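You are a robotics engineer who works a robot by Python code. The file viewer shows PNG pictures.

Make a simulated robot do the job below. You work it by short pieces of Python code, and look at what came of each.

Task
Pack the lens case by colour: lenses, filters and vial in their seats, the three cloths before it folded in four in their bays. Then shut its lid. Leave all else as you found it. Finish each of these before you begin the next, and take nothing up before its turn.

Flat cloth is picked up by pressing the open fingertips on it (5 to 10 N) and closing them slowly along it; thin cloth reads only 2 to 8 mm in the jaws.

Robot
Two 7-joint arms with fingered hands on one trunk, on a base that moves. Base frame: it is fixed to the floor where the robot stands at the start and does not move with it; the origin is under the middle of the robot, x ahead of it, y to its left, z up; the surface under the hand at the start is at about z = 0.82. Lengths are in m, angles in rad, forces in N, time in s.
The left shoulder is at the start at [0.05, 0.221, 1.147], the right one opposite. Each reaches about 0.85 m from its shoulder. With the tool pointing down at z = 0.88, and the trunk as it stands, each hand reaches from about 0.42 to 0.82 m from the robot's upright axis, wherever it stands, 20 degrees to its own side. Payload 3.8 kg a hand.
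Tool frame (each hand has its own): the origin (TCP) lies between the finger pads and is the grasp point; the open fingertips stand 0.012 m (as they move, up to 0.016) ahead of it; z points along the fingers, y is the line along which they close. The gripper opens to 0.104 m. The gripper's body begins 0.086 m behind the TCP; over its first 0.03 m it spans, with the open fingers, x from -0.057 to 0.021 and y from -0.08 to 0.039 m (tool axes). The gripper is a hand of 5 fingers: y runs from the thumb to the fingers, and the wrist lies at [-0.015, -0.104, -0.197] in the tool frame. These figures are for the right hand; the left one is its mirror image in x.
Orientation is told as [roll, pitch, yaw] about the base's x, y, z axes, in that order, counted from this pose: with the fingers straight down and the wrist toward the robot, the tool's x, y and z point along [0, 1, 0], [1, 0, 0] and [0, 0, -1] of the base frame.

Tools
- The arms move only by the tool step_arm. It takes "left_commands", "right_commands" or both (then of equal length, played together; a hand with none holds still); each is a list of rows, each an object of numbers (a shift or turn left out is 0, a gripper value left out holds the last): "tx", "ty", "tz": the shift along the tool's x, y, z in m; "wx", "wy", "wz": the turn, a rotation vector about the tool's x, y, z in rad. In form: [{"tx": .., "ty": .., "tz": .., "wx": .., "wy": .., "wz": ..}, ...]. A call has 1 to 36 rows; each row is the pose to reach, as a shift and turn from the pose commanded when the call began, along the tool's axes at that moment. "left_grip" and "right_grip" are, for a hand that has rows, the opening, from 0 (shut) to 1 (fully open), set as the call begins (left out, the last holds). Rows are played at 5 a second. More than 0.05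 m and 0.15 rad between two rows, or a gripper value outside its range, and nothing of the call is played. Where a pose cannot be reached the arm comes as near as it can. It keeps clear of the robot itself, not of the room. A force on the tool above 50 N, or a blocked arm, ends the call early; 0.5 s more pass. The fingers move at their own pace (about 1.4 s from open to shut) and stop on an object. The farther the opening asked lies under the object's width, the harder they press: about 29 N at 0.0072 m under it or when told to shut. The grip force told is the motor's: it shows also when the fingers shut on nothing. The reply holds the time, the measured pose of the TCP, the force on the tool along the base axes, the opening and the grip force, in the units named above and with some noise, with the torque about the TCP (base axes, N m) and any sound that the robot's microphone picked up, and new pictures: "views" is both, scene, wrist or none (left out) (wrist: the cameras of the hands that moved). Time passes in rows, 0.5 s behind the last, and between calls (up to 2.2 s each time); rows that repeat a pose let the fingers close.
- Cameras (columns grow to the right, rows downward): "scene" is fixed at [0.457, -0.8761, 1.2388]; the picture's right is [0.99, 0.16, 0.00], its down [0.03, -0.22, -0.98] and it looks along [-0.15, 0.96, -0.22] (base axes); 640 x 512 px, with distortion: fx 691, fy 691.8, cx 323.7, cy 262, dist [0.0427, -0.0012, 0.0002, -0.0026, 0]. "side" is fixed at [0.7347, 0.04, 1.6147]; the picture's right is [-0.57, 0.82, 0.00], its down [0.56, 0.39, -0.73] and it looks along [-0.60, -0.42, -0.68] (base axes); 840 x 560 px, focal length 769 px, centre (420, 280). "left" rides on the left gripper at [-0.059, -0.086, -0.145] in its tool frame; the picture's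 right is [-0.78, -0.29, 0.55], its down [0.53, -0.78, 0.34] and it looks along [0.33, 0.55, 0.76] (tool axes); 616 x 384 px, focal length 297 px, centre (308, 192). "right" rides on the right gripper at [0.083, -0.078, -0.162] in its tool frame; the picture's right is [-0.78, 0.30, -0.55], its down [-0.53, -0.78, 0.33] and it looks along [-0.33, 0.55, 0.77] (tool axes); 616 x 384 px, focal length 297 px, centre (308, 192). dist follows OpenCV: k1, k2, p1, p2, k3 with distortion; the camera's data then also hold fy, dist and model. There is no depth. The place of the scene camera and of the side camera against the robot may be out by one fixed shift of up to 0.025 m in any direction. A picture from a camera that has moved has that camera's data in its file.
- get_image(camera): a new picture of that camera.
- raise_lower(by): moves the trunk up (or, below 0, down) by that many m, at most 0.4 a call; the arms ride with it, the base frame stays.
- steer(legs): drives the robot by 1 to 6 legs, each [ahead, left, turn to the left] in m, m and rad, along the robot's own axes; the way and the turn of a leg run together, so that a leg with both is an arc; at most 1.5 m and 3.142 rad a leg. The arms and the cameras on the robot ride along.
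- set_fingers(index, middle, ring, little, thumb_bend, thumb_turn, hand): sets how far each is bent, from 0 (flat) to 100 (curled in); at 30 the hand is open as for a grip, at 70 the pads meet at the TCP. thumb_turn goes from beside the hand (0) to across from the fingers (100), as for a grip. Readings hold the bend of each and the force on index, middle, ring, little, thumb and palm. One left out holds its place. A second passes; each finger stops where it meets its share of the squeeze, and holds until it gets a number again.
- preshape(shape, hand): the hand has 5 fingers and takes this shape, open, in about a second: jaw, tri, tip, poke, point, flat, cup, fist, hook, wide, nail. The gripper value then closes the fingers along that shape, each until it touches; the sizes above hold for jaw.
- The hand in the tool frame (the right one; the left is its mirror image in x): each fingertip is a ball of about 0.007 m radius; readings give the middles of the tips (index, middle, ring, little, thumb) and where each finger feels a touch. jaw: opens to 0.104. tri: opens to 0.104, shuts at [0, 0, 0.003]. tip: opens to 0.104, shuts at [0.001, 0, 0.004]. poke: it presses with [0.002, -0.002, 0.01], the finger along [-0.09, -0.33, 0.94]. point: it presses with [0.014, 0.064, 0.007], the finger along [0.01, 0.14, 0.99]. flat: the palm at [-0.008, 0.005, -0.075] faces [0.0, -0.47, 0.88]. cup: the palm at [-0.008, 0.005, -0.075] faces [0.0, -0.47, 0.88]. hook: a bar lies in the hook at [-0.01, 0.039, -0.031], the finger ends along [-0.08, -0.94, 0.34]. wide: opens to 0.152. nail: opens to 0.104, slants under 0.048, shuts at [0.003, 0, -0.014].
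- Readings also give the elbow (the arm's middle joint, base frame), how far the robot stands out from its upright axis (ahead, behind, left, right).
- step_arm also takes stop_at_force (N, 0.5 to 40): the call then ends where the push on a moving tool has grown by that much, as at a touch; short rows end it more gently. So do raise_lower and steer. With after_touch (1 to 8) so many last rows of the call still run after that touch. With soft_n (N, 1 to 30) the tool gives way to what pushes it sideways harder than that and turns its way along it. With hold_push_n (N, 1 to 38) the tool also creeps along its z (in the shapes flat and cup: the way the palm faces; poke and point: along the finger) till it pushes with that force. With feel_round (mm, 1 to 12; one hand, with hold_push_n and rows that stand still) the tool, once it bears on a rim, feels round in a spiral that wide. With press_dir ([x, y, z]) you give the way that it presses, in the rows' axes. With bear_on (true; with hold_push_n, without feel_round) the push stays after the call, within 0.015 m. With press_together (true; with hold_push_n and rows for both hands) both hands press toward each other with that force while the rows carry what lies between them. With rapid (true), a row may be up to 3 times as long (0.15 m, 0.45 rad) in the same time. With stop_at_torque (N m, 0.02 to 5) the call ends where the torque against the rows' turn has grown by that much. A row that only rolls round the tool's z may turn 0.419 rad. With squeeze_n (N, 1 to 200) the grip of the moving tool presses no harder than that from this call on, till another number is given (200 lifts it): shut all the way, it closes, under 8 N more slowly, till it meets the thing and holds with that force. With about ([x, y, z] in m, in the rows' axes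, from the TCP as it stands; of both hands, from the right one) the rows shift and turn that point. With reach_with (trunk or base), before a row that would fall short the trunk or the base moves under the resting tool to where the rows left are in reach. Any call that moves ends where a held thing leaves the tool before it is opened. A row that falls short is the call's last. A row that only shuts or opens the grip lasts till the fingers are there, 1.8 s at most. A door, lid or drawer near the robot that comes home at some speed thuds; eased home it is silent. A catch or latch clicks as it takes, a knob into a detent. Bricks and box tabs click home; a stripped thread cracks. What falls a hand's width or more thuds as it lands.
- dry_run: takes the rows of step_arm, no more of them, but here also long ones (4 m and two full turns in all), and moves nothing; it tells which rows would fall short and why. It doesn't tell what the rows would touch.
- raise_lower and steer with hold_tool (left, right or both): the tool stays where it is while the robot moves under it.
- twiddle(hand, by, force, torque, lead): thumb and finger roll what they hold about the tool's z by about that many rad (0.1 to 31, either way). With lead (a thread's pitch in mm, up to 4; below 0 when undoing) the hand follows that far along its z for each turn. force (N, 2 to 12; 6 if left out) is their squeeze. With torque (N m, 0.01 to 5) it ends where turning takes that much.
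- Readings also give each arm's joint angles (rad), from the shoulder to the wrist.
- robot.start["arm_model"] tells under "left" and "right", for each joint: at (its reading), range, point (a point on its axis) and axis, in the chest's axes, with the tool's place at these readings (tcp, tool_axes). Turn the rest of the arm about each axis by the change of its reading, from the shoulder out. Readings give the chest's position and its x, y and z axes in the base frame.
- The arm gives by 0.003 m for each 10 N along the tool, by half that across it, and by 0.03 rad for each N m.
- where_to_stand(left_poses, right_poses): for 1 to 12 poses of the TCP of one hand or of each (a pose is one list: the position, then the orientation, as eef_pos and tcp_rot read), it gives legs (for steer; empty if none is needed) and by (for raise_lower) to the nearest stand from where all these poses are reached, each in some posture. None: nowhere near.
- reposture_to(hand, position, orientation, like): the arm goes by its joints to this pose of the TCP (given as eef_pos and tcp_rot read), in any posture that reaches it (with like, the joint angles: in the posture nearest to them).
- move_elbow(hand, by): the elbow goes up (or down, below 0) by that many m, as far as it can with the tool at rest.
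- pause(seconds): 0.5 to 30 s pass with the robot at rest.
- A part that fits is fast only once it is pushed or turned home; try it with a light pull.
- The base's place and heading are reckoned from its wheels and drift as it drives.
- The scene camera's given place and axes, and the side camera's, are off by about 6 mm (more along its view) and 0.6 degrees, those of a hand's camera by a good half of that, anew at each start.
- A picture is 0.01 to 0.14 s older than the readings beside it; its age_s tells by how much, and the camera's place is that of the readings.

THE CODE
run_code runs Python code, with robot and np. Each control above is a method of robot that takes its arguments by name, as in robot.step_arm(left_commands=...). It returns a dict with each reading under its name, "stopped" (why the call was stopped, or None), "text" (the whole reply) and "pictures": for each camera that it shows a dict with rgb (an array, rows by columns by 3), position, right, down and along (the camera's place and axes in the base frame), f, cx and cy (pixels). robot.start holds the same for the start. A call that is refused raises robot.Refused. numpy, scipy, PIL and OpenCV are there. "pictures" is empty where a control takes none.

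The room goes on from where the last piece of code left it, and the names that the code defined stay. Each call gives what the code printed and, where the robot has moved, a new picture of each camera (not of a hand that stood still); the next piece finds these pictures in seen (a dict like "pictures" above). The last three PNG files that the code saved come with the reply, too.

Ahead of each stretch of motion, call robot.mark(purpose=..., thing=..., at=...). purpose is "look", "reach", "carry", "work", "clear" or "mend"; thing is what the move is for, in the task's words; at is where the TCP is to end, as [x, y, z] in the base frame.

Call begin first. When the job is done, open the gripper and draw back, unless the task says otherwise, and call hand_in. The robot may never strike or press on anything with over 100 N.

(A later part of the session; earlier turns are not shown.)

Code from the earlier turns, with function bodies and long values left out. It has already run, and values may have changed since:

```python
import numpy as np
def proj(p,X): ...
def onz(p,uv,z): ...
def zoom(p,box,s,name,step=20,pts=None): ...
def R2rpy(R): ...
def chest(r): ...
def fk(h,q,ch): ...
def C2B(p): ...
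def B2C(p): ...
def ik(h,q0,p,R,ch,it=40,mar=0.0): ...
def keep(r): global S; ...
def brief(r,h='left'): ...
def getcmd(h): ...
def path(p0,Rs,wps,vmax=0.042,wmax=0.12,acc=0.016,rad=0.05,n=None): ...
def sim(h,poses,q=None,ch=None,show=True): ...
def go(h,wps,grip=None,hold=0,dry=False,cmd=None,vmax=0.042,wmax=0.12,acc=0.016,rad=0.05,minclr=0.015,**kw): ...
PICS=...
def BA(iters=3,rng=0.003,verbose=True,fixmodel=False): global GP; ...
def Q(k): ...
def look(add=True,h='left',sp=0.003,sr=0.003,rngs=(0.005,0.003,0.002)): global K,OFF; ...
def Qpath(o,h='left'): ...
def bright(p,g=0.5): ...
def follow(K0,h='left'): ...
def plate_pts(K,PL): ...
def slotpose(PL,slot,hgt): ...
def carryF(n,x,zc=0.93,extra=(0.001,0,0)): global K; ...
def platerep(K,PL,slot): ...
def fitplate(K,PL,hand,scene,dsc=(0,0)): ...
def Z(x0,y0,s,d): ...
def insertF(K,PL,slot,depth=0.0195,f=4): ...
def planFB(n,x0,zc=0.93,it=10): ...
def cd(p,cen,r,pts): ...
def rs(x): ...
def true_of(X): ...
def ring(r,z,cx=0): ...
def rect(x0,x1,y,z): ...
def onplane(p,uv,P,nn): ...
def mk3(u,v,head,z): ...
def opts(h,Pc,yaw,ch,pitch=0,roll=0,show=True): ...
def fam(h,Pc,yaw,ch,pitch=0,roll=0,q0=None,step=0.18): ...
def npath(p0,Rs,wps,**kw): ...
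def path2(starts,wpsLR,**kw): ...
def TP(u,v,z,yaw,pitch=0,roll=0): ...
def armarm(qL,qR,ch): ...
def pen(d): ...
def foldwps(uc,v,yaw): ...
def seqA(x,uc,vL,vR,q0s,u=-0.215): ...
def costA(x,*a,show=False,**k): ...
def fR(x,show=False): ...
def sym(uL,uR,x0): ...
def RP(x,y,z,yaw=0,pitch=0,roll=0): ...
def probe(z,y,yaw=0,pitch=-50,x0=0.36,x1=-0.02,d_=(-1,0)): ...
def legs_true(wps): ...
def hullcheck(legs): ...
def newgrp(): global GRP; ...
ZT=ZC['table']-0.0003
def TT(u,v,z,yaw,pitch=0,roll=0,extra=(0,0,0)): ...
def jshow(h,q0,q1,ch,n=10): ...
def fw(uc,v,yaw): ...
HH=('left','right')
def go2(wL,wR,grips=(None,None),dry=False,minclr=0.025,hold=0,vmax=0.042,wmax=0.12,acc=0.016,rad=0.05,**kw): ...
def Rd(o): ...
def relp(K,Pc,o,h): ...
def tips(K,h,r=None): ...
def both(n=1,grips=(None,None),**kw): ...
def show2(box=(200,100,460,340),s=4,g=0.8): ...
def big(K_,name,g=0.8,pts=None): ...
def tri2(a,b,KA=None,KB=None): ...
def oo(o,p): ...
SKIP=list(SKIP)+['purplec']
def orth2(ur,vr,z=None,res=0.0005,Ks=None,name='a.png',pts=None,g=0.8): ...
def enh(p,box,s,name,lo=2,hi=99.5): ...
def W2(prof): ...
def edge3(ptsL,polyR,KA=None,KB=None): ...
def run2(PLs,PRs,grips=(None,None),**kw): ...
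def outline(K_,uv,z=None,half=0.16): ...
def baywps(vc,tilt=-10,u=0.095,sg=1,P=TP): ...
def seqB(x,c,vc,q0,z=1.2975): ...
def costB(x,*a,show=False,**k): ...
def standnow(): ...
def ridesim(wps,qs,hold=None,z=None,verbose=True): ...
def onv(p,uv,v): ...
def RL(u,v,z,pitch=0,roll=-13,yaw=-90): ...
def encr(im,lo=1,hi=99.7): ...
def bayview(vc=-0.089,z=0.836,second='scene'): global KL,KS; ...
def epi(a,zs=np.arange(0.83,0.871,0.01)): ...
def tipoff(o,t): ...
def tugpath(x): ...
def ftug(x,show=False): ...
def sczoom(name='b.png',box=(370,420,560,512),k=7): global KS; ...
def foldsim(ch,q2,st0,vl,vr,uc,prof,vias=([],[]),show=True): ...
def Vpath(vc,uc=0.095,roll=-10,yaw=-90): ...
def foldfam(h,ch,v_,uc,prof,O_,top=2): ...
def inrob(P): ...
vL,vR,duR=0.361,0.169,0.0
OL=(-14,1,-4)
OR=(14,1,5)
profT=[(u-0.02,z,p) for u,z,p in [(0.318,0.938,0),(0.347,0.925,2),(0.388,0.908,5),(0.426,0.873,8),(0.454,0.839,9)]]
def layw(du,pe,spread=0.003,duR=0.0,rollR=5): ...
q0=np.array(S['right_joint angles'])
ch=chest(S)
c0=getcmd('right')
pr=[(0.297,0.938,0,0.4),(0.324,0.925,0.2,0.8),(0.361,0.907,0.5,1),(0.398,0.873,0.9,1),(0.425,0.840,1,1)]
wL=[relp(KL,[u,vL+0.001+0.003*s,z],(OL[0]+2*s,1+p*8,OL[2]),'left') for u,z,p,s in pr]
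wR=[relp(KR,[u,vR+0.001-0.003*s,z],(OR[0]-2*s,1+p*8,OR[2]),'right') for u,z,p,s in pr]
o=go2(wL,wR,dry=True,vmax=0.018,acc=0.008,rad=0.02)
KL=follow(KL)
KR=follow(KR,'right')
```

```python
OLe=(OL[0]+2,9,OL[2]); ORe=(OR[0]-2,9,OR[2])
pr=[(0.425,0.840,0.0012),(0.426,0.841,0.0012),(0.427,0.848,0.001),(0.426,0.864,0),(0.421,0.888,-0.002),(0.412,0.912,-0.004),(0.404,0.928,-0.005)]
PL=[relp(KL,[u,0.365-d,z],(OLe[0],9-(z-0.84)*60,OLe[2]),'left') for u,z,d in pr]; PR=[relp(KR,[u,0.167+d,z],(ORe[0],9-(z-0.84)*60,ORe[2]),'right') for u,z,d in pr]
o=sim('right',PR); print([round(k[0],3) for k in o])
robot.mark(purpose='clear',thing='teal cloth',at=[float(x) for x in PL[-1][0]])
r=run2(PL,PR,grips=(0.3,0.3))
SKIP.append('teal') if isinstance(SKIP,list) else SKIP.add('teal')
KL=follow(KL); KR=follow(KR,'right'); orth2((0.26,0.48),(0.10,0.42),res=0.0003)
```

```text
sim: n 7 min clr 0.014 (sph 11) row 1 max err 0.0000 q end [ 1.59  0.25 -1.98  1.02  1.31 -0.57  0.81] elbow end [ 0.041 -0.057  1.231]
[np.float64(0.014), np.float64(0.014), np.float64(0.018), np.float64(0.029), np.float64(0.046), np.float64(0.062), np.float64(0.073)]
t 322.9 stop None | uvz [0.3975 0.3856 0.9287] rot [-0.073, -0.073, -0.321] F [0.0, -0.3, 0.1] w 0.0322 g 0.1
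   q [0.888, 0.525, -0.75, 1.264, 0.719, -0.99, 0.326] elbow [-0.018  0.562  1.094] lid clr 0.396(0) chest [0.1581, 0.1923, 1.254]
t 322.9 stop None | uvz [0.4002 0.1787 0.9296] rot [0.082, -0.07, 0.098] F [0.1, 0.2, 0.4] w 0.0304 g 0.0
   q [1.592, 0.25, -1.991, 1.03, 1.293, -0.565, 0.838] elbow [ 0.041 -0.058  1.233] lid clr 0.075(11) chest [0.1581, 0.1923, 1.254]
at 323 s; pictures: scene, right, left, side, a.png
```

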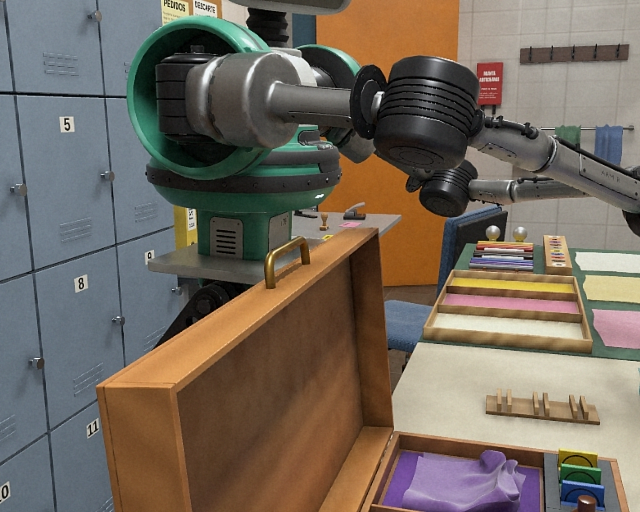

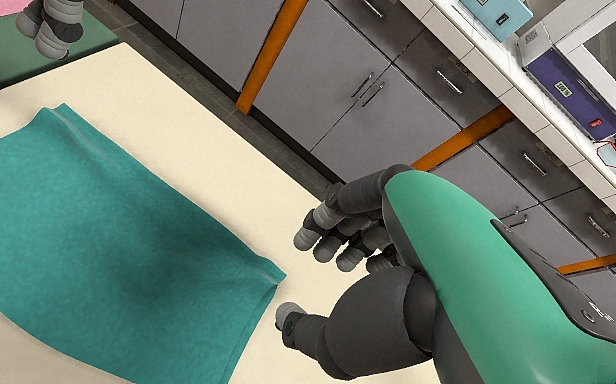

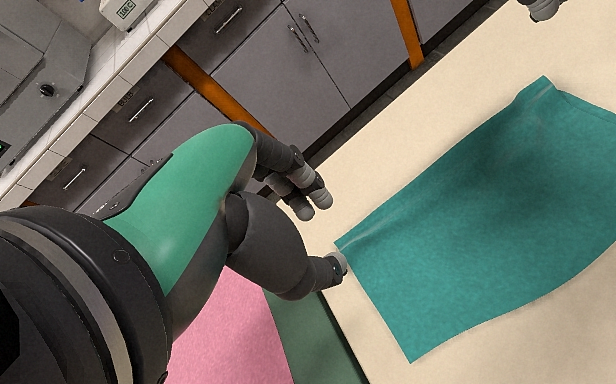

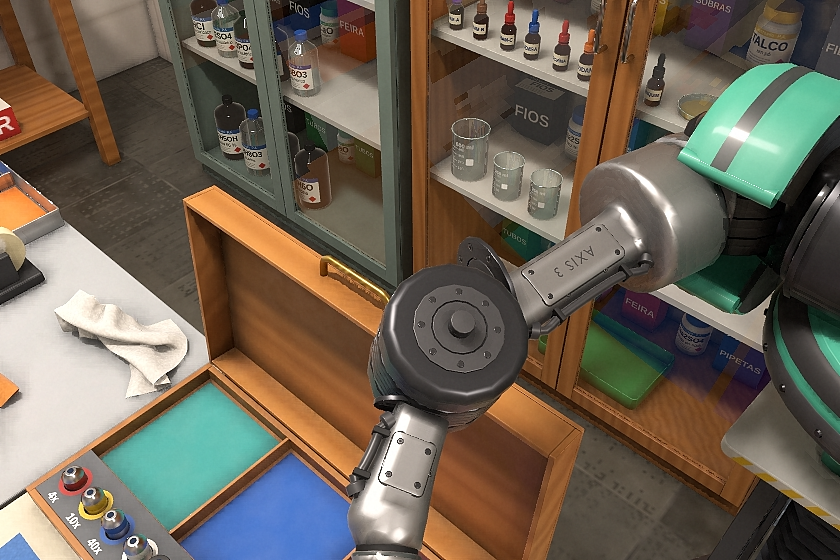

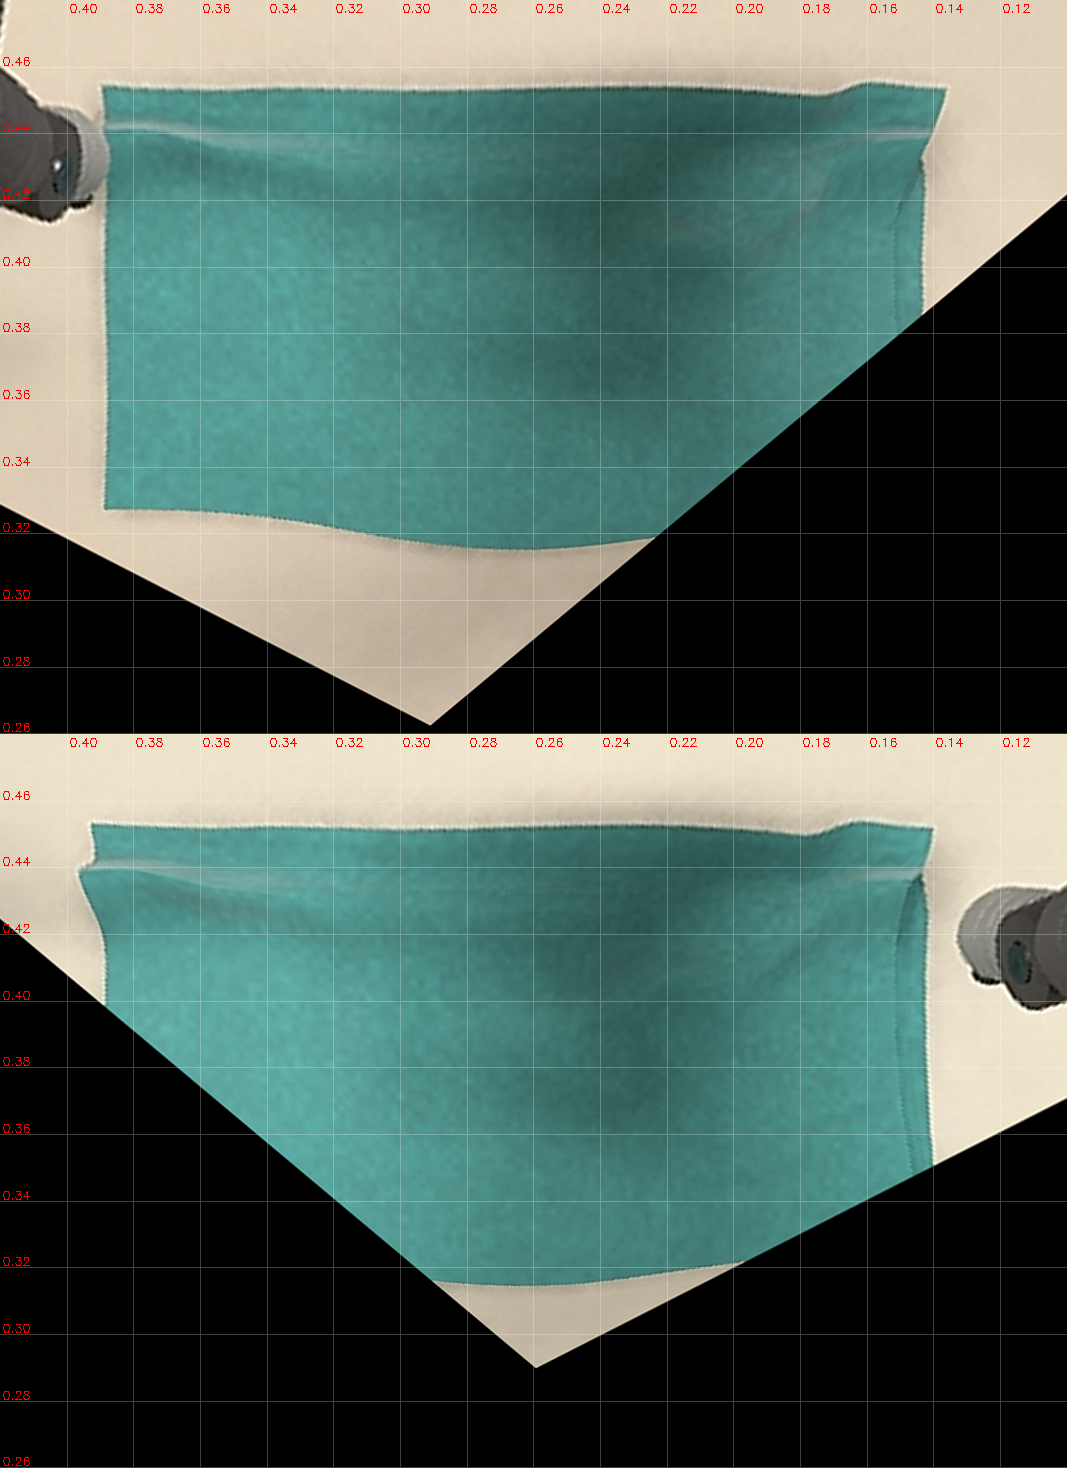

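```python
stA=standnow(); zc=S['chest position'][2]; chA=mk3(*stA,zc)
def carry(Pc,yaw,s_from,s_to):
    a=np.radians(s_to[2]-s_from[2]); d=np.array(Pc[:2])-s_from[:2]
    return np.r_[np.array(s_to[:2])+[np.cos(a)*d[0]-np.sin(a)*d[1],np.sin(a)*d[0]+np.cos(a)*d[1]],Pc[2]],yaw+s_to[2]-s_from[2]
def Vm(vc,uc=0.095,roll=-12,yaw=-90):
    return [TP(uc,vc+dv,z,yaw,0,roll) for dv,z in [(-0.085,1.08),(-0.08,1.02),(-0.02,0.99),(0.05,0.945),(0.085,0.905),(0.05,0.895),(0.0,0.88),(-0.03,0.846)]]
qL=np.array(S['left_joint angles']); qR=np.array(S['right_joint angles'])
def show(n,o,h='left'): print('  ',n,len(o),{k:round(float(v),2) for k,v in Qpath(o,h).items()},np.round(o[-1][3],2),np.round(o[-1][4],2))
for stB,stC in (((-0.277,0.15,-33),(-0.28,-0.13,-33)),((-0.282,0.15,-40),(-0.284,-0.15,-40)),((-0.277,0.15,-33),(-0.28,-0.22,-33))):
    print(stB,stC); stB=np.array(stB); stC=np.array(stC); chB=mk3(*stB,zc); chC=mk3(*stC,zc)
    Pp,yp=carry([0.375,0.183,0.95],-90,stB,stA); print('  pre',Pp.round(3),round(yp))
    o=sim('left',path(*fk('left',qL,chA)[:2],[TP(*Pp,yp,0,0)]),qL,chA,show=False); show('pre',o); q=o[-1][3]
    o=sim('left',path(*fk('left',q,chB)[:2],[TP(0.391,0.183,0.831,-90,0,1)]),q,chB,show=False); show('down',o); q=o[-1][3]
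    o=sim('left',path(*fk('left',q,chB)[:2],[TP(0.385,0.2,0.95,-90,0,0),TP(0.33,0.15,1.09,-90,0,-5)]),q,chB,show=False); show('up',o); q=o[-1][3]
    o=sim('left',path(*fk('left',q,chC)[:2],Vm(-0.414)[:1]),q,chC,show=False); show('over',o); q=o[-1][3]
    o=sim('left',path(*fk('left',q,chC)[:2],Vm(-0.414)[1:],vmax=0.025,rad=0.02),q,chC,show=False); show('V',o); q=o[-1][3]
```

```text
(-0.277, 0.15, -33) (-0.28, -0.13, -33)
  pre [0.293 0.567 0.95 ] -60
   pre 10 {'clr': 8.5, 'q6': 2.19, 'lim': 2.87, 'elb': 3.77, 'dq': 1.64, 'err': 1.49} [ 0.75  1.01 -0.54  1.28  1.64 -1.29 -1.03] [-0.08  0.66  1.14]
   down 6 {'clr': 5.8, 'q6': 2.57, 'lim': 2.92, 'elb': 2.64, 'dq': 3.13, 'err': 1.49} [ 0.73  0.81 -0.59  0.94  1.6  -1.15 -1.31] [0.1  0.41 1.1 ]
   up 9 {'clr': 5.8, 'q6': 2.59, 'lim': 1.88, 'elb': 2.77, 'dq': 2.94, 'err': 1.49} [ 0.96  1.04 -0.52  1.48  1.68 -1.54 -0.69] [0.12 0.45 1.17]
   over 13 {'clr': 1.12, 'q6': 2.96, 'lim': 1.91, 'elb': 4.04, 'dq': 2.96, 'err': 1.49} [ 1.24  0.17 -0.95  1.36  1.23 -1.33  0.04] [ 0.11 -0.09  1.15]
   V 17 {'clr': 0.28, 'q6': 2.15, 'lim': 2.32, 'elb': 4.02, 'dq': 2.93, 'err': 1.5} [ 0.84  0.32 -1.05  1.36  1.12 -0.97 -0.19] [ 0.08 -0.02  1.06]
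(-0.282, 0.15, -40) (-0.284, -0.15, -40)
  pre [0.249 0.634 0.95 ] -53
   pre 10 {'clr': 8.5, 'q6': 2.19, 'lim': 3.3, 'elb': 3.81, 'dq': 1.58, 'err': 1.49} [ 0.5   1.23 -0.42  1.37  1.8  -1.18 -1.04] [-0.13  0.7   1.16]
   down 6 {'clr': 5.37, 'q6': 2.42, 'lim': 3.34, 'elb': 3.03, 'dq': 3.38, 'err': 1.49} [ 0.53  1.   -0.49  1.06  1.73 -1.09 -1.29] [0.11 0.42 1.11]
   up 9 {'clr': 5.37, 'q6': 2.44, 'lim': 2.27, 'elb': 3.14, 'dq': 2.97, 'err': 1.49} [ 0.74  1.28 -0.38  1.56  1.82 -1.44 -0.7 ] [0.12 0.46 1.19]
   over 13 {'clr': 1.02, 'q6': 3.03, 'lim': 2.29, 'elb': 4.78, 'dq': 2.92, 'err': 1.49} [ 1.16  0.4  -0.87  1.58  1.23 -1.36  0.13] [ 0.14 -0.09  1.14]
   V 17 {'clr': 0.38, 'q6': 2.13, 'lim': 2.65, 'elb': 4.68, 'dq': 3.27, 'err': 1.5} [ 0.73  0.53 -0.97  1.55  1.1  -0.96 -0.11] [ 0.1  -0.02  1.05]
(-0.277, 0.15, -33) (-0.28, -0.22, -33)
  pre [0.293 0.567 0.95 ] -60
   pre 10 {'clr': 8.5, 'q6': 2.19, 'lim': 2.87, 'elb': 3.77, 'dq': 1.64, 'err': 1.49} [ 0.75  1.01 -0.54  1.28  1.64 -1.29 -1.03] [-0.08  0.66  1.14]
   down 6 {'clr': 5.8, 'q6': 2.57, 'lim': 2.92, 'elb': 2.64, 'dq': 3.13, 'err': 1.49} [ 0.73  0.81 -0.59  0.94  1.6  -1.15 -1.31] [0.1  0.41 1.1 ]
   up 9 {'clr': 5.8, 'q6': 2.59, 'lim': 1.88, 'elb': 2.77, 'dq': 2.94, 'err': 1.49} [ 0.96  1.04 -0.52  1.48  1.68 -1.54 -0.69] [0.12 0.45 1.17]
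   over 11 {'clr': 0.97, 'q6': 3.08, 'lim': 1.92, 'elb': 4.52, 'dq': 2.84, 'err': 1.49} [ 1.12  0.45 -0.88  1.74  1.29 -1.39  0.11] [ 0.13 -0.1   1.13]
   V 17 {'clr': 0.1, 'q6': 2.18, 'lim': 2.55, 'elb': 5.09, 'dq': 3.54, 'err': 1.5} [ 0.68  0.59 -0.98  1.68  1.14 -0.98 -0.18] [ 0.08 -0.02  1.05]
at 323 s; pictures: none, as the robot has not moved
```

```python
stB=np.array((-0.277,0.15,-33)); chB=mk3(*stB,zc)
Pp,yp=carry([0.375,0.183,0.95],-90,stB,stA)
for like in ([1.15,1.1,-1.1,1.28,1.75,-1.0,-0.9],[1.4,1.1,-1.5,1.28,1.9,-0.8,-0.9]):
  qp,e=ik('left',like,*TP(*Pp,yp,0,0),chA); print('pre',qp.round(2),B2C(fk('left',qp,chA)[2][3]).round(2))
  o=sim('left',path(*fk('left',qp,chB)[:2],[TP(0.391,0.183,0.831,-90,0,1)]),qp,chB,show=False); show('down',o); q=o[-1][3]
  o=sim('left',path(*fk('left',q,chB)[:2],[TP(0.385,0.2,0.95,-90,0,0),TP(0.33,0.15,1.09,-90,0,-5)]),q,chB,show=False); show('up',o); q1=o[-1][3]
  for stC in ((-0.28,-0.13,-33),(-0.28,-0.2,-33)):
    chC=mk3(*stC,zc)
    o=sim('left',path(*fk('left',q1,chC)[:2],Vm(-0.414)[:1]),q1,chC,show=False); show('over',o); q=o[-1][3]
    o=sim('left',path(*fk('left',q,chC)[:2],Vm(-0.414)[1:],vmax=0.025,rad=0.02),q,chC,show=False); show('V',o); print([ (round(k[0],3),k[1]) for k in o[::3]])
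# right park
for Pk,ok in (((0.27,0.0,1.20),(0,0,0)),((0.26,-0.03,1.22),(0,0,0))):
    o=sim('right',path(*fk('right',qR,chA)[:2],[TP(*Pk,*ok)]),qR,chA,show=False); show('park',o,'right')
    ridesim([(-0.29,0.18,-15),stB,(-0.28,-0.2,-33)],{'left':qp,'right':o[-1][3]})
for w in ([stB],[(-0.275,0.18,-15),stB],[(-0.28,0.17,-10),stB]): hullcheck(legs_true(w))
```

```text
pre [ 1.07  1.15 -1.08  1.28  1.93 -1.11 -1.07] [-0.07  0.68  1.19]
   down 6 {'clr': 5.8, 'q6': 2.2, 'lim': 3.55, 'elb': 2.64, 'dq': 3.13, 'err': 1.49} [ 0.95  0.94 -1.1   0.94  1.97 -0.99 -1.35] [0.12 0.42 1.14]
   up 9 {'clr': 5.8, 'q6': 2.22, 'lim': 2.61, 'elb': 2.77, 'dq': 2.91, 'err': 1.49} [ 1.3   1.19 -1.03  1.48  1.92 -1.35 -0.73] [0.12 0.47 1.22]
   over 13 {'clr': 1.66, 'q6': 2.49, 'lim': 2.66, 'elb': 4.04, 'dq': 2.69, 'err': 1.49} [ 1.46  0.28 -1.27  1.36  1.51 -1.12  0.09] [ 0.13 -0.07  1.21]
   V 17 {'clr': 0.75, 'q6': 1.69, 'lim': 2.75, 'elb': 4.02, 'dq': 2.93, 'err': 1.49} [ 1.09  0.4  -1.42  1.36  1.36 -0.76 -0.1 ] [ 0.11 -0.02  1.11]
[(np.float64(0.075), 0), (np.float64(0.065), 2), (np.float64(0.06), 47), (np.float64(0.041), 47), (np.float64(0.037), 47), (np.float64(0.034), 47)]
   over 12 {'clr': 1.56, 'q6': 2.52, 'lim': 2.66, 'elb': 4.5, 'dq': 2.94, 'err': 1.49} [ 1.42  0.52 -1.24  1.66  1.51 -1.13  0.15] [ 0.15 -0.07  1.2 ]
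   V 17 {'clr': 0.75, 'q6': 1.66, 'lim': 3.56, 'elb': 4.88, 'dq': 3.49, 'err': 1.5} [ 1.03  0.63 -1.41  1.61  1.32 -0.75 -0.06] [ 0.12 -0.02  1.11]
[(np.float64(0.07), 0), (np.float64(0.063), 2), (np.float64(0.06), 47), (np.float64(0.041), 47), (np.float64(0.037), 47), (np.float64(0.034), 47)]
pre [ 1.34  1.18 -1.47  1.28  2.1  -1.02 -1.12] [-0.07  0.68  1.21]
   down 6 {'clr': 5.8, 'q6': 2.01, 'lim': 2.54, 'elb': 2.64, 'dq': 3.13, 'err': 1.49} [ 1.14  0.97 -1.46  0.94  2.23 -0.9  -1.41] [0.13 0.42 1.16]
   up 9 {'clr': 5.8, 'q6': 2.02, 'lim': 2.59, 'elb': 2.77, 'dq': 2.83, 'err': 1.49} [ 1.59  1.23 -1.41  1.48  2.05 -1.26 -0.77] [0.12 0.47 1.25]
   over 13 {'clr': 1.66, 'q6': 2.11, 'lim': 2.85, 'elb': 4.04, 'dq': 2.62, 'err': 1.49} [ 1.66  0.31 -1.54  1.36  1.74 -0.95  0.08] [ 0.14 -0.07  1.26]
   V 17 {'clr': 0.75, 'q6': 1.3, 'lim': 2.87, 'elb': 4.02, 'dq': 2.93, 'err': 1.49} [ 1.3   0.4  -1.72  1.36  1.57 -0.59 -0.07] [ 0.13 -0.03  1.15]
[(np.float64(0.075), 0), (np.float64(0.075), 0), (np.float64(0.06), 47), (np.float64(0.041), 47), (np.float64(0.037), 47), (np.float64(0.034), 47)]
   over 12 {'clr': 1.56, 'q6': 2.1, 'lim': 3.03, 'elb': 4.5, 'dq': 2.95, 'err': 1.49} [ 1.66  0.56 -1.54  1.66  1.71 -0.94  0.14] [ 0.16 -0.07  1.26]
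   V 17 {'clr': 0.75, 'q6': 1.24, 'lim': 3.28, 'elb': 4.88, 'dq': 3.49, 'err': 1.49} [ 1.29  0.63 -1.75  1.61  1.48 -0.56 -0.01] [ 0.14 -0.03  1.16]
[(np.float64(0.07), 0), (np.float64(0.07), 0), (np.float64(0.06), 47), (np.float64(0.041), 47), (np.float64(0.037), 47), (np.float64(0.034), 47)]
   park 11 {'clr': 1.72, 'q6': 1.29, 'lim': 2.24, 'elb': 3.11, 'dq': 2.02, 'err': 1.49} [ 2.27  0.91 -1.92  1.82  1.49 -1.2   0.88] [-0.08 -0.23  1.36]
{'left': (np.float64(0.07), 0, np.float64(0.92)), 'right': (np.float64(0.117), 40, np.float64(0.08))} {'left': ([0.37, -0.17, 0.95], [0.12, 0.11, 1.21], [1.34, 1.18, -1.47, 1.28, 2.1, -1.02, -1.12]), 'right': ([0.07, -0.65, 1.2], [-0.35, -0.67, 1.36], [2.27, 0.91, -1.92, 1.82, 1.49, -1.2, 0.88])}
   park 12 {'clr': 1.72, 'q6': 1.29, 'lim': 2.24, 'elb': 3.11, 'dq': 2.06, 'err': 1.49} [ 2.31  0.99 -1.91  1.82  1.53 -1.24  0.79] [-0.1  -0.25  1.36]
{'left': (np.float64(0.07), 0, np.float64(0.92)), 'right': (np.float64(0.12), 40, np.float64(1.0))} {'left': ([0.37, -0.17, 0.95], [0.12, 0.11, 1.21], [1.34, 1.18, -1.47, 1.28, 2.1, -1.02, -1.12]), 'right': ([0.05, -0.67, 1.22], [-0.37, -0.67, 1.36], [2.31, 0.99, -1.91, 1.82, 1.53, -1.24, 0.79])}
table clr [0.048 0.035 0.025 0.018 0.015] min 0.015 legs -0.017 end [-0.277  0.15 ] -33.0
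table clr [0.05  0.047 0.044 0.042 0.041 0.04  0.032 0.026 0.021 0.017] min 0.015 legs -0.005 end [-0.277  0.15 ] -33.0
table clr [0.05  0.051 0.052 0.053 0.055 0.055 0.044 0.034 0.026 0.019] min 0.015 legs -0.001 end [-0.277  0.15 ] -33.0
at 323 s; pictures: none, as the robot has not moved
```

```python
for w in ([(-0.28,0.10,-33)],[(-0.28,0.06,-33)],[(-0.287,0.165,-8),(-0.28,0.115,-33)],[(-0.29,0.16,-12),(-0.28,0.115,-33)],[(-0.29,0.15,-15),(-0.28,0.10,-33)]): print(w); hullcheck(legs_true(w))
hullcheck([[0,0,0]])
```

```text
[(-0.28, 0.1, -33)]
table clr [0.048 0.033 0.023 0.017 0.016] min 0.015 legs -0.013 end [-0.28  0.1 ] -33.0
[(-0.28, 0.06, -33)]
table clr [0.048 0.031 0.02  0.014 0.014] min 0.014 legs -0.011 end [-0.28  0.06] -33.0
[(-0.287, 0.165, -8), (-0.28, 0.115, -33)]
table clr [0.051 0.054 0.057 0.061 0.065 0.067 0.052 0.04  0.03  0.023] min 0.018 legs -0.001 end [-0.28   0.115] -33.0
[(-0.29, 0.16, -12), (-0.28, 0.115, -33)]
table clr [0.05  0.052 0.054 0.056 0.059 0.06  0.048 0.038 0.029 0.023] min 0.018 legs -0.001 end [-0.28   0.115] -33.0
[(-0.29, 0.15, -15), (-0.28, 0.1, -33)]
table clr [0.05  0.05  0.05  0.051 0.053 0.054 0.044 0.035 0.028 0.022] min 0.018 legs -0.001 end [-0.28  0.1 ] -33.0
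table clr [0.05 0.05 0.05 0.05 0.05] min 0.050 legs -0.001 end [-0.256  0.212] -3.0
at 323 s; pictures: none, as the robot has not moved
```

```python
stB=np.array((-0.28,0.11,-33))
lg=legs_true([(-0.292,0.15,-10),stB]); hullcheck(lg)
x0=dict(S); 
Pp,yp=carry([0.372,0.183,0.955],-90,stB,stA); print(Pp,yp)
qp,e=ik('left',[1.25,1.17,-1.35,1.28,2.04,-1.05,-1.1],*TP(*Pp,yp,0,0),chA); print(qp.round(2),e)
for s in np.linspace(0,1,5):
    q=qL+(qp-qL)*s; print(B2C(fk('left',q,chA)[0]).round(2),end=' ')
chB=mk3(*stB,zc); o=sim('left',path(*fk('left',qp,chB)[:2],[TP(0.391,0.183,0.831,-90,0,1)]),qp,chB,show=False); show('down',o)
w=[relp(KR,[0.27,0.0,1.20],(0,0,0),'right')]
robot.mark(purpose='clear',thing='teal cloth',at=[float(x) for x in w[-1][0]])
r=go('right',w,vmax=0.046,acc=0.02)
pt,Rt=relp(KL,Pp,(yp,0,0),'left')
robot.mark(purpose='reach',thing='teal cloth',at=[float(x) for x in C2B([0.391,0.183,0.832])])
r=keep(robot.reposture_to(hand='left',position=[float(x) for x in pt],orientation=[float(x) for x in R2rpy(Rt)],like=[float(x) for x in qp])); brief(r,'left')
_=ridesim([(-0.292,0.15,-10),stB],{h:np.array(S[h+'_joint angles']) for h in HH})
```

```text
table clr [0.051 0.054 0.057 0.061 0.065 0.067 0.053 0.041 0.031 0.023] min 0.018 legs -0.001 end [-0.28  0.11] -33.0
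[0.27261104 0.60126791 0.955     ] -60.03396850428321
[ 1.23  1.26 -1.33  1.29  2.09 -1.08 -1.18] 2.3320823922855744e-07
[0.41 0.36 0.91] [0.38 0.42 0.91] [0.34 0.49 0.92] [0.31 0.55 0.93] [0.27 0.6  0.96]    down 6 {'clr': 5.04, 'q6': 2.14, 'lim': 2.62, 'elb': 2.59, 'dq': 2.89, 'err': 1.49} [ 1.05  1.02 -1.34  0.93  2.21 -0.97 -1.47] [0.12 0.39 1.16]
t 325.5 stop None | uvz [0.2699 0.0152 1.202 ] rot [-0.002, 0.0, -0.107] F [0.7, -0.2, 0.5] w 0.0304 g 0.1
   q [2.241, 0.892, -1.915, 1.778, 1.499, -1.196, 0.852] elbow [-0.081 -0.217  1.364] lid clr 0.140(0) chest [0.1579, 0.1923, 1.2538]
   sim q [ 2.247  0.891 -1.923  1.782  1.5   -1.193  0.854] rows 10
t 327.7 stop None | uvz [0.263  0.6145 0.9551] rot [0.004, 0.003, -1.157] F [-0.5, -1.0, -0.4] w 0.0322 g 0.0
   q [1.164, 1.216, -1.246, 1.257, 2.044, -1.1, -1.157] elbow [-0.105  0.7    1.204] lid clr 0.396(0) chest [0.158, 0.1922, 1.2535]
{'left': (np.float64(0.227), 0, np.float64(1.0)), 'right': (np.float64(0.113), 40, np.float64(1.0))} {'left': ([0.37, 0.18, 0.94], [0.11, 0.44, 1.2], [1.16, 1.22, -1.25, 1.26, 2.04, -1.1, -1.16]), 'right': ([0.07, -0.34, 1.19], [-0.34, -0.36, 1.36], [2.24, 0.89, -1.92, 1.78, 1.5, -1.2, 0.85])}
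at 328 s; pictures: scene, right, left, side
```

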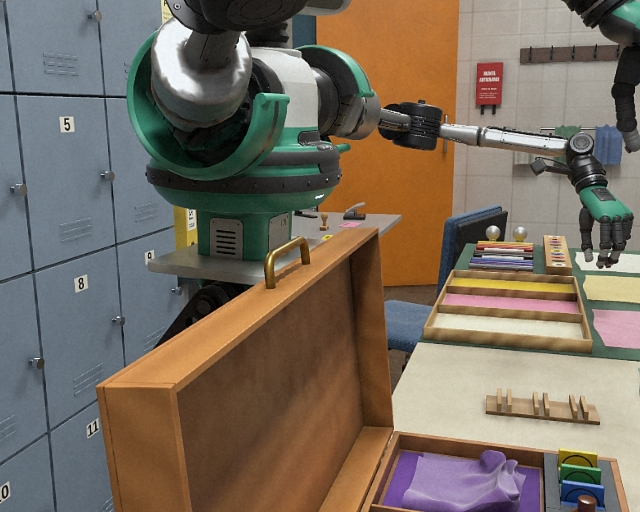

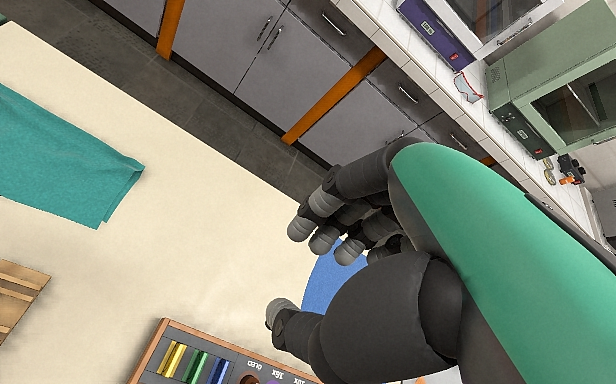

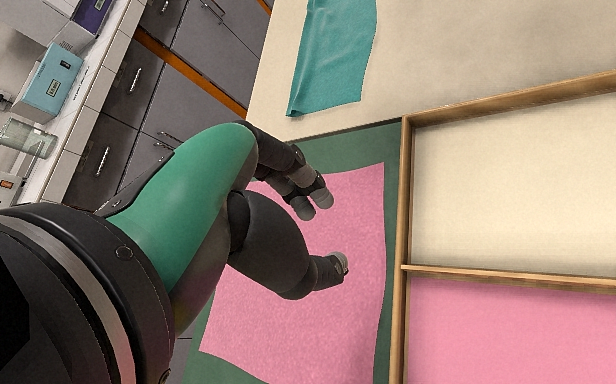

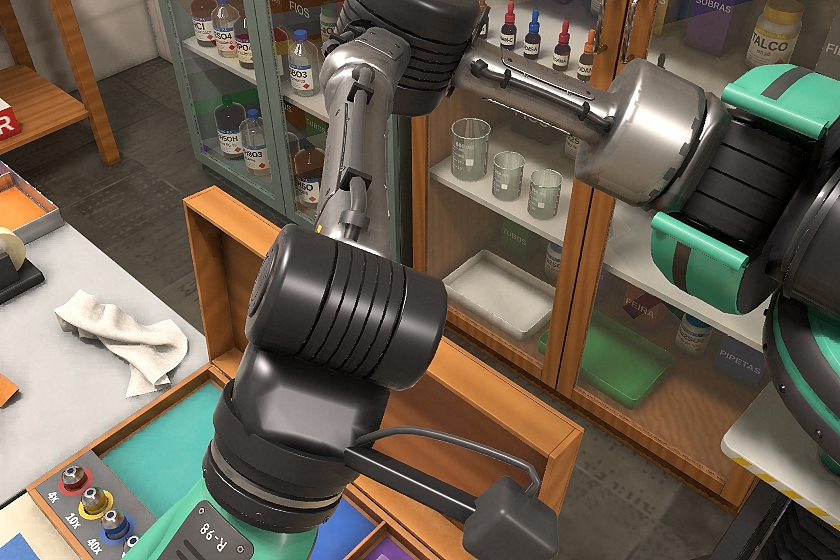

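```python
lg=legs_true([(-0.292,0.15,-10),stB])
r=keep(robot.steer(legs=[[float(a) for a in l] for l in lg])); print(r['stopped']); newgrp(); brief(r,'left'); brief(r,'right')
KL=look(True,'left',sp=0.006,sr=0.005,rngs=(0.008,0.004,0.002)); KR=look(True,'right',sp=0.006,sr=0.005,rngs=(0.008,0.004,0.002)); BA(1,0.002,False); print(standnow())
orth2((0.28,0.48),(0.10,0.34),res=0.00025,Ks=(KL,))
```

```text
None
t 330.5 stop None | uvz [0.3665 0.1998 0.9559] rot [0.0, -0.002, -1.672] F [-0.7, -0.8, -0.4] w 0.0322 g 0.2
   q [1.161, 1.216, -1.243, 1.255, 2.049, -1.101, -1.161] elbow [0.09  0.456 1.204] lid clr 0.241(0) chest [0.1255, 0.0984, 1.2534]
t 330.5 stop None | uvz [ 0.0774 -0.3254  1.2013] rot [-0.002, 0.0, -0.622] F [0.3, -0.3, 0.1] w 0.0304 g 0.2
   q [2.241, 0.894, -1.915, 1.78, 1.499, -1.196, 0.852] elbow [-0.342 -0.354  1.363] lid clr 0.121(40) chest [0.1255, 0.0984, 1.2534]
pnp n 36 med res 0.10 px d [-0.1 -5.9 19.8  9.7  4.9 -7.4] sd [2.  1.7 1.3 1.7 4.6 1.8]
true tcp [0.3673 0.1933 0.9696] true-told [ 0.7 -6.5 13.7] tool z in case [-7.000e-04  1.140e-02 -9.999e-01]
pnp n 186 med res 0.09 px d [ -3.2 -12.4  -3.7   4.9  -9.3 -28.3] sd [0.6 1.1 0.7 2.1 1.4 0.6]
true tcp [ 0.0704 -0.3354  1.2019] true-told [ -7.  -10.    0.6] tool z in case [ 0.0032  0.0061 -1.    ]
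[ -0.28328119   0.11689552 -32.72805361]
at 330 s; pictures: scene, right, left, side, a.png
```

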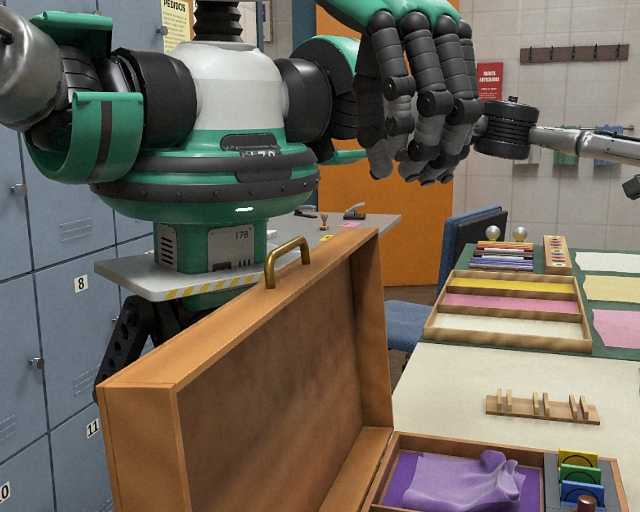

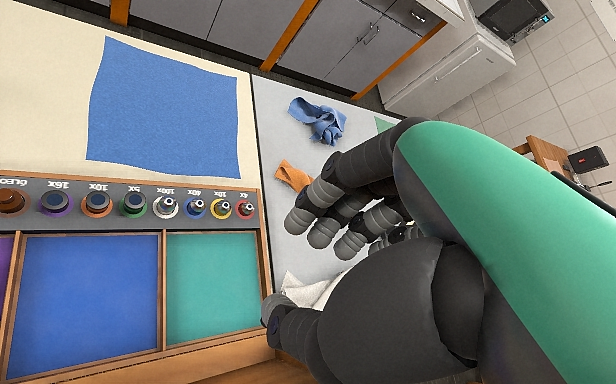

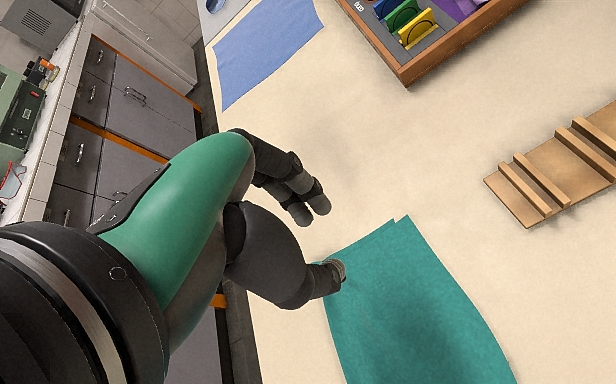

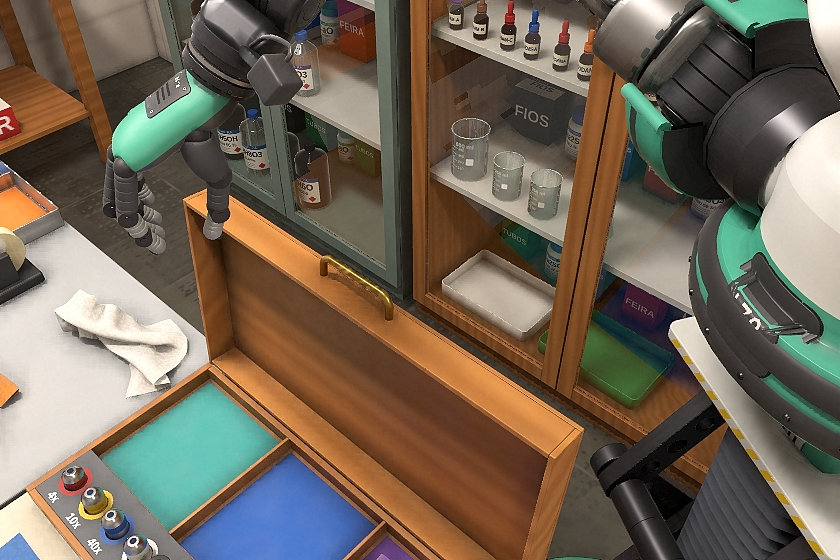

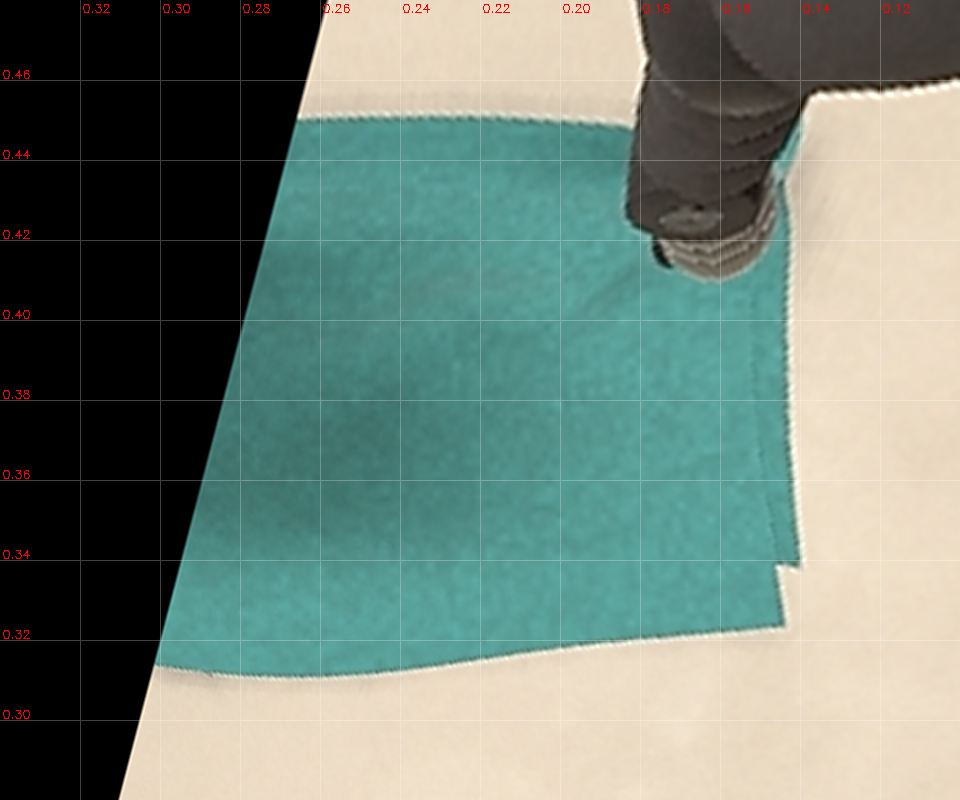

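```python
print(KL['d'], [ (k['cam'],k['g'],np.round(k['d']*1e3,1)) for k in PICS[-4:]])
bad=PICS.pop(-2); print(bad['cam']); BA(1,0.002,False); print(standnow())
KL=look(False,'left',sp=0.002,sr=0.003,rngs=(0.005,0.003,0.002))
orth2((0.28,0.48),(0.10,0.34),res=0.00025,Ks=(KL,))
print({k:len(v) for k,v in KL['M'].items()} if isinstance(KL['M'],dict) else len(KL['M']))
```

```text
[-0.0016351  -0.01135705  0.00724367 -0.00320954  0.00593065 -0.00768001] [('right', 6, array([  4.8, -15. ,  -5.8,   1.8,  -6.1, -26.8])), ('right', 6, array([  8.3, -14.3,  -5.6,   4.6,  -3.7, -28.4])), ('left', 7, array([ -1.6, -11.4,   7.2,  -3.2,   5.9,  -7.7])), ('right', 7, array([ -2.7, -11.8,  -3.8,   3.7,  -9. , -28.4]))]
left
[ -0.28158735   0.11581305 -32.78782973]
pnp n 38 med res 0.10 px d [ -1.2 -11.    8.5  -2.2   5.7  -9. ] sd [1.3 1.2 1.  1.5 2.9 1.5]
true tcp [0.3668 0.1861 0.9592] true-told [  0.2 -13.7   3.3] tool z in case [-0.e+00 -4.e-04 -1.e+00]
38
at 330 s; pictures: a.png
```

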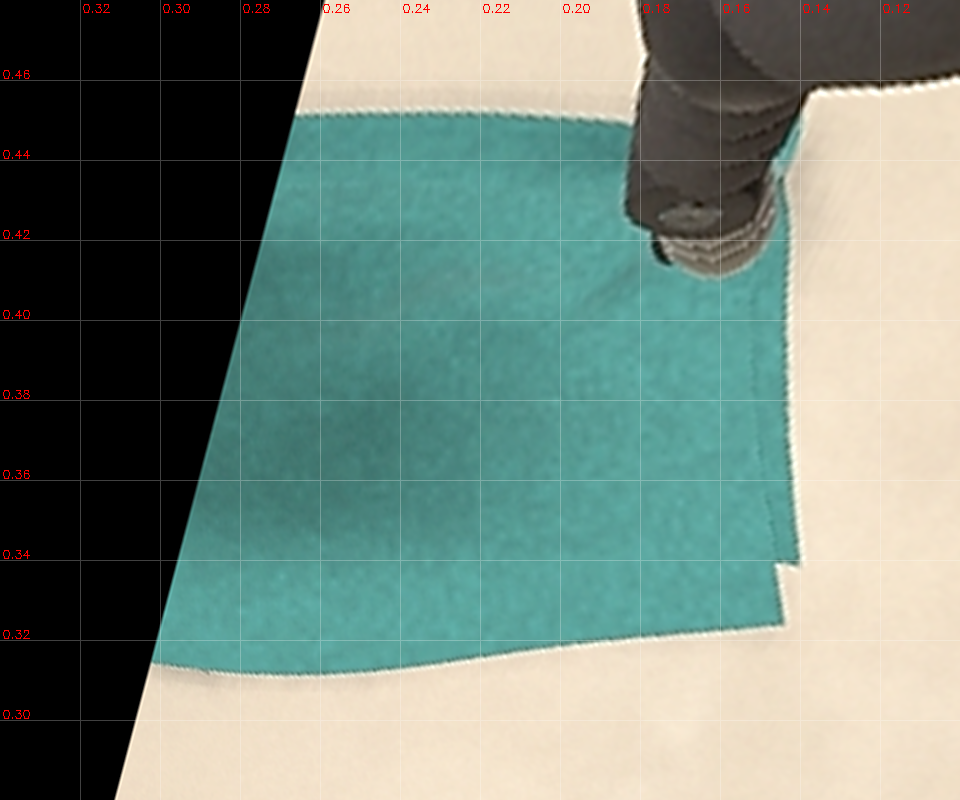

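```python
OP=(-89,2,0)
w=[relp(KL,[0.389,0.183,0.88],OP,'left'),relp(KL,[0.389,0.183,0.841],OP,'left')]
robot.mark(purpose='reach',thing='teal cloth',at=[float(x) for x in w[-1][0]])
r=go('left',w,grip=0.3,vmax=0.035,acc=0.012)
K1=follow(KL); print(tips(K1,'left').round(4)); big(K1,'a.png')
```

```text
t 332.0 stop None | uvz [0.3886 0.1977 0.838 ] rot [0.002, -0.038, -1.661] F [-0.5, -0.8, -0.2] w 0.0322 g 0.1
   q [0.981, 0.955, -1.183, 0.834, 2.135, -1.037, -1.471] elbow [0.103 0.399 1.147] lid clr 0.242(0) chest [0.1261, 0.0999, 1.2534]
   sim q [ 1.008  0.954 -1.236  0.825  2.172 -1.029 -1.481] rows 6
[[0.3798 0.1603 0.8379]
 [0.3966 0.1603 0.8386]
 [0.4129 0.1938 0.8969]
 [0.4235 0.1941 0.9033]
 [0.3879 0.2069 0.8371]]
at 332 s; pictures: scene, left, side, a.png
```

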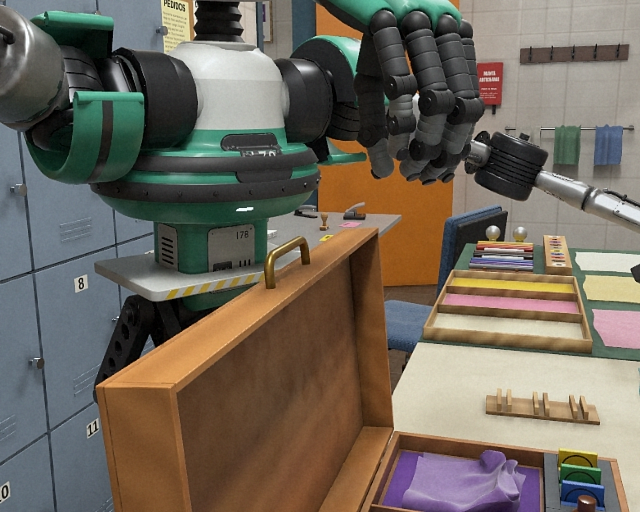

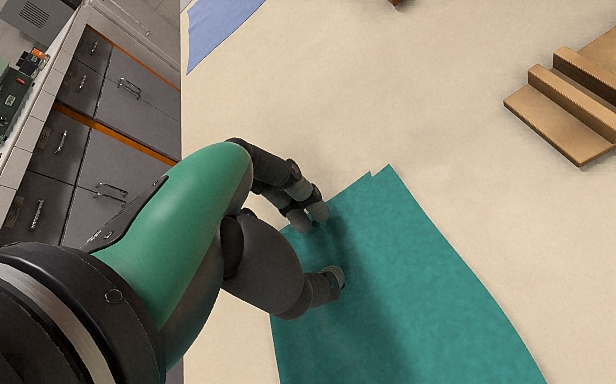

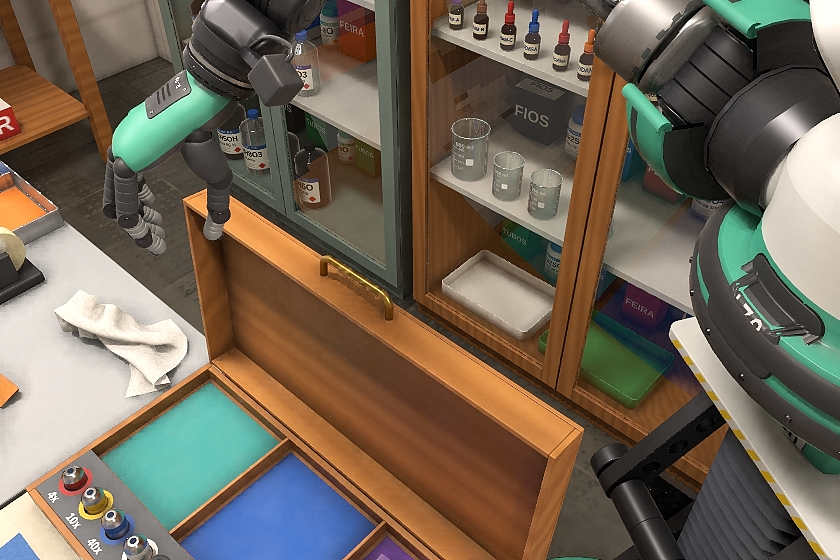

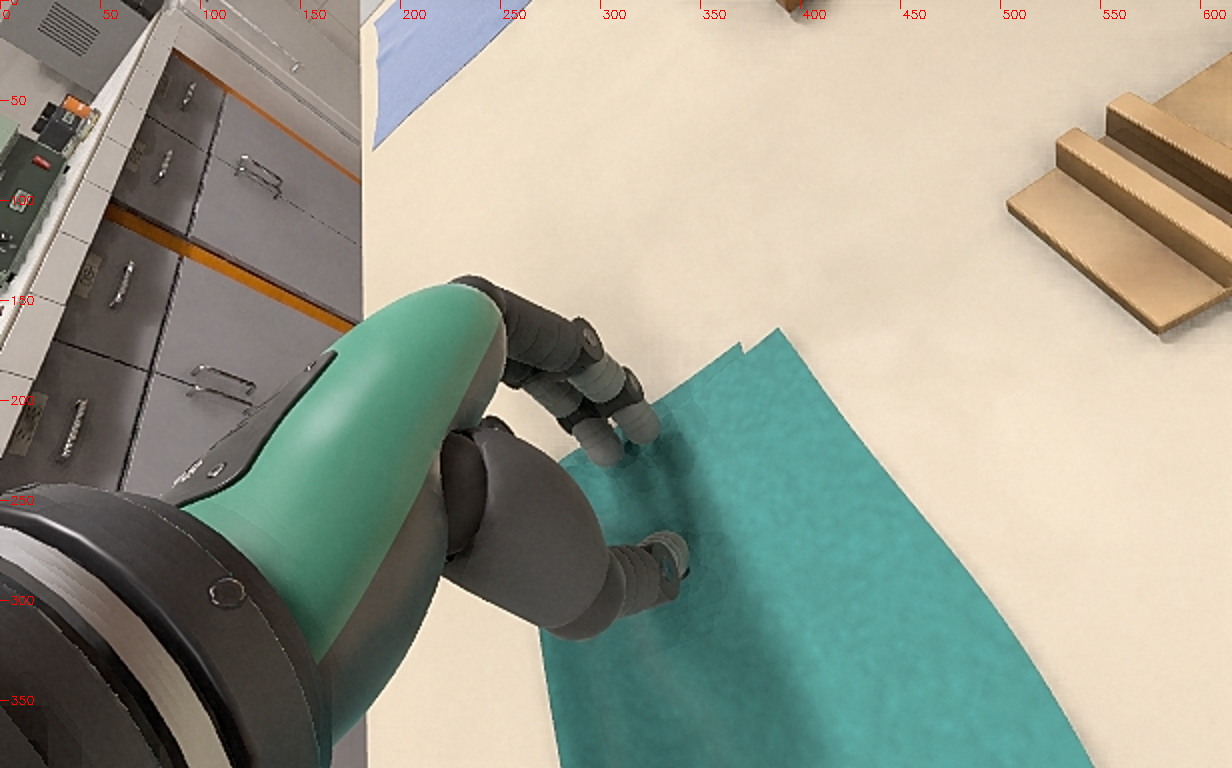

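```python
print(tri2((389,163.7),(407.5,213.5),K1,KL),tri2((369.7,171),(393,218.5),K1,KL))
for px in [(389,163.7),(369.7,171),(340,205),(345,191)]: print(B2C(onz(Q(K1),px,ZT+0.003)).round(4))
zoom(bright(Q(K1),0.6),(270,150,410,300),7,'a.png',20,proj(Q(K1),C2B(np.array([[0.3798,0.1603,0.822],[0.3966,0.1603,0.822],[0.3879,0.2069,0.822]]))))
```

```text
(array([0.3236, 0.1418, 0.818 ]), 0.3) (array([0.3387, 0.1399, 0.8203]), 1.4)
[0.3231 0.1443 0.8216]
[0.3377 0.1408 0.8216]
[0.3691 0.1529 0.8216]
[0.3613 0.1444 0.8216]
at 332 s; pictures: a.png
```

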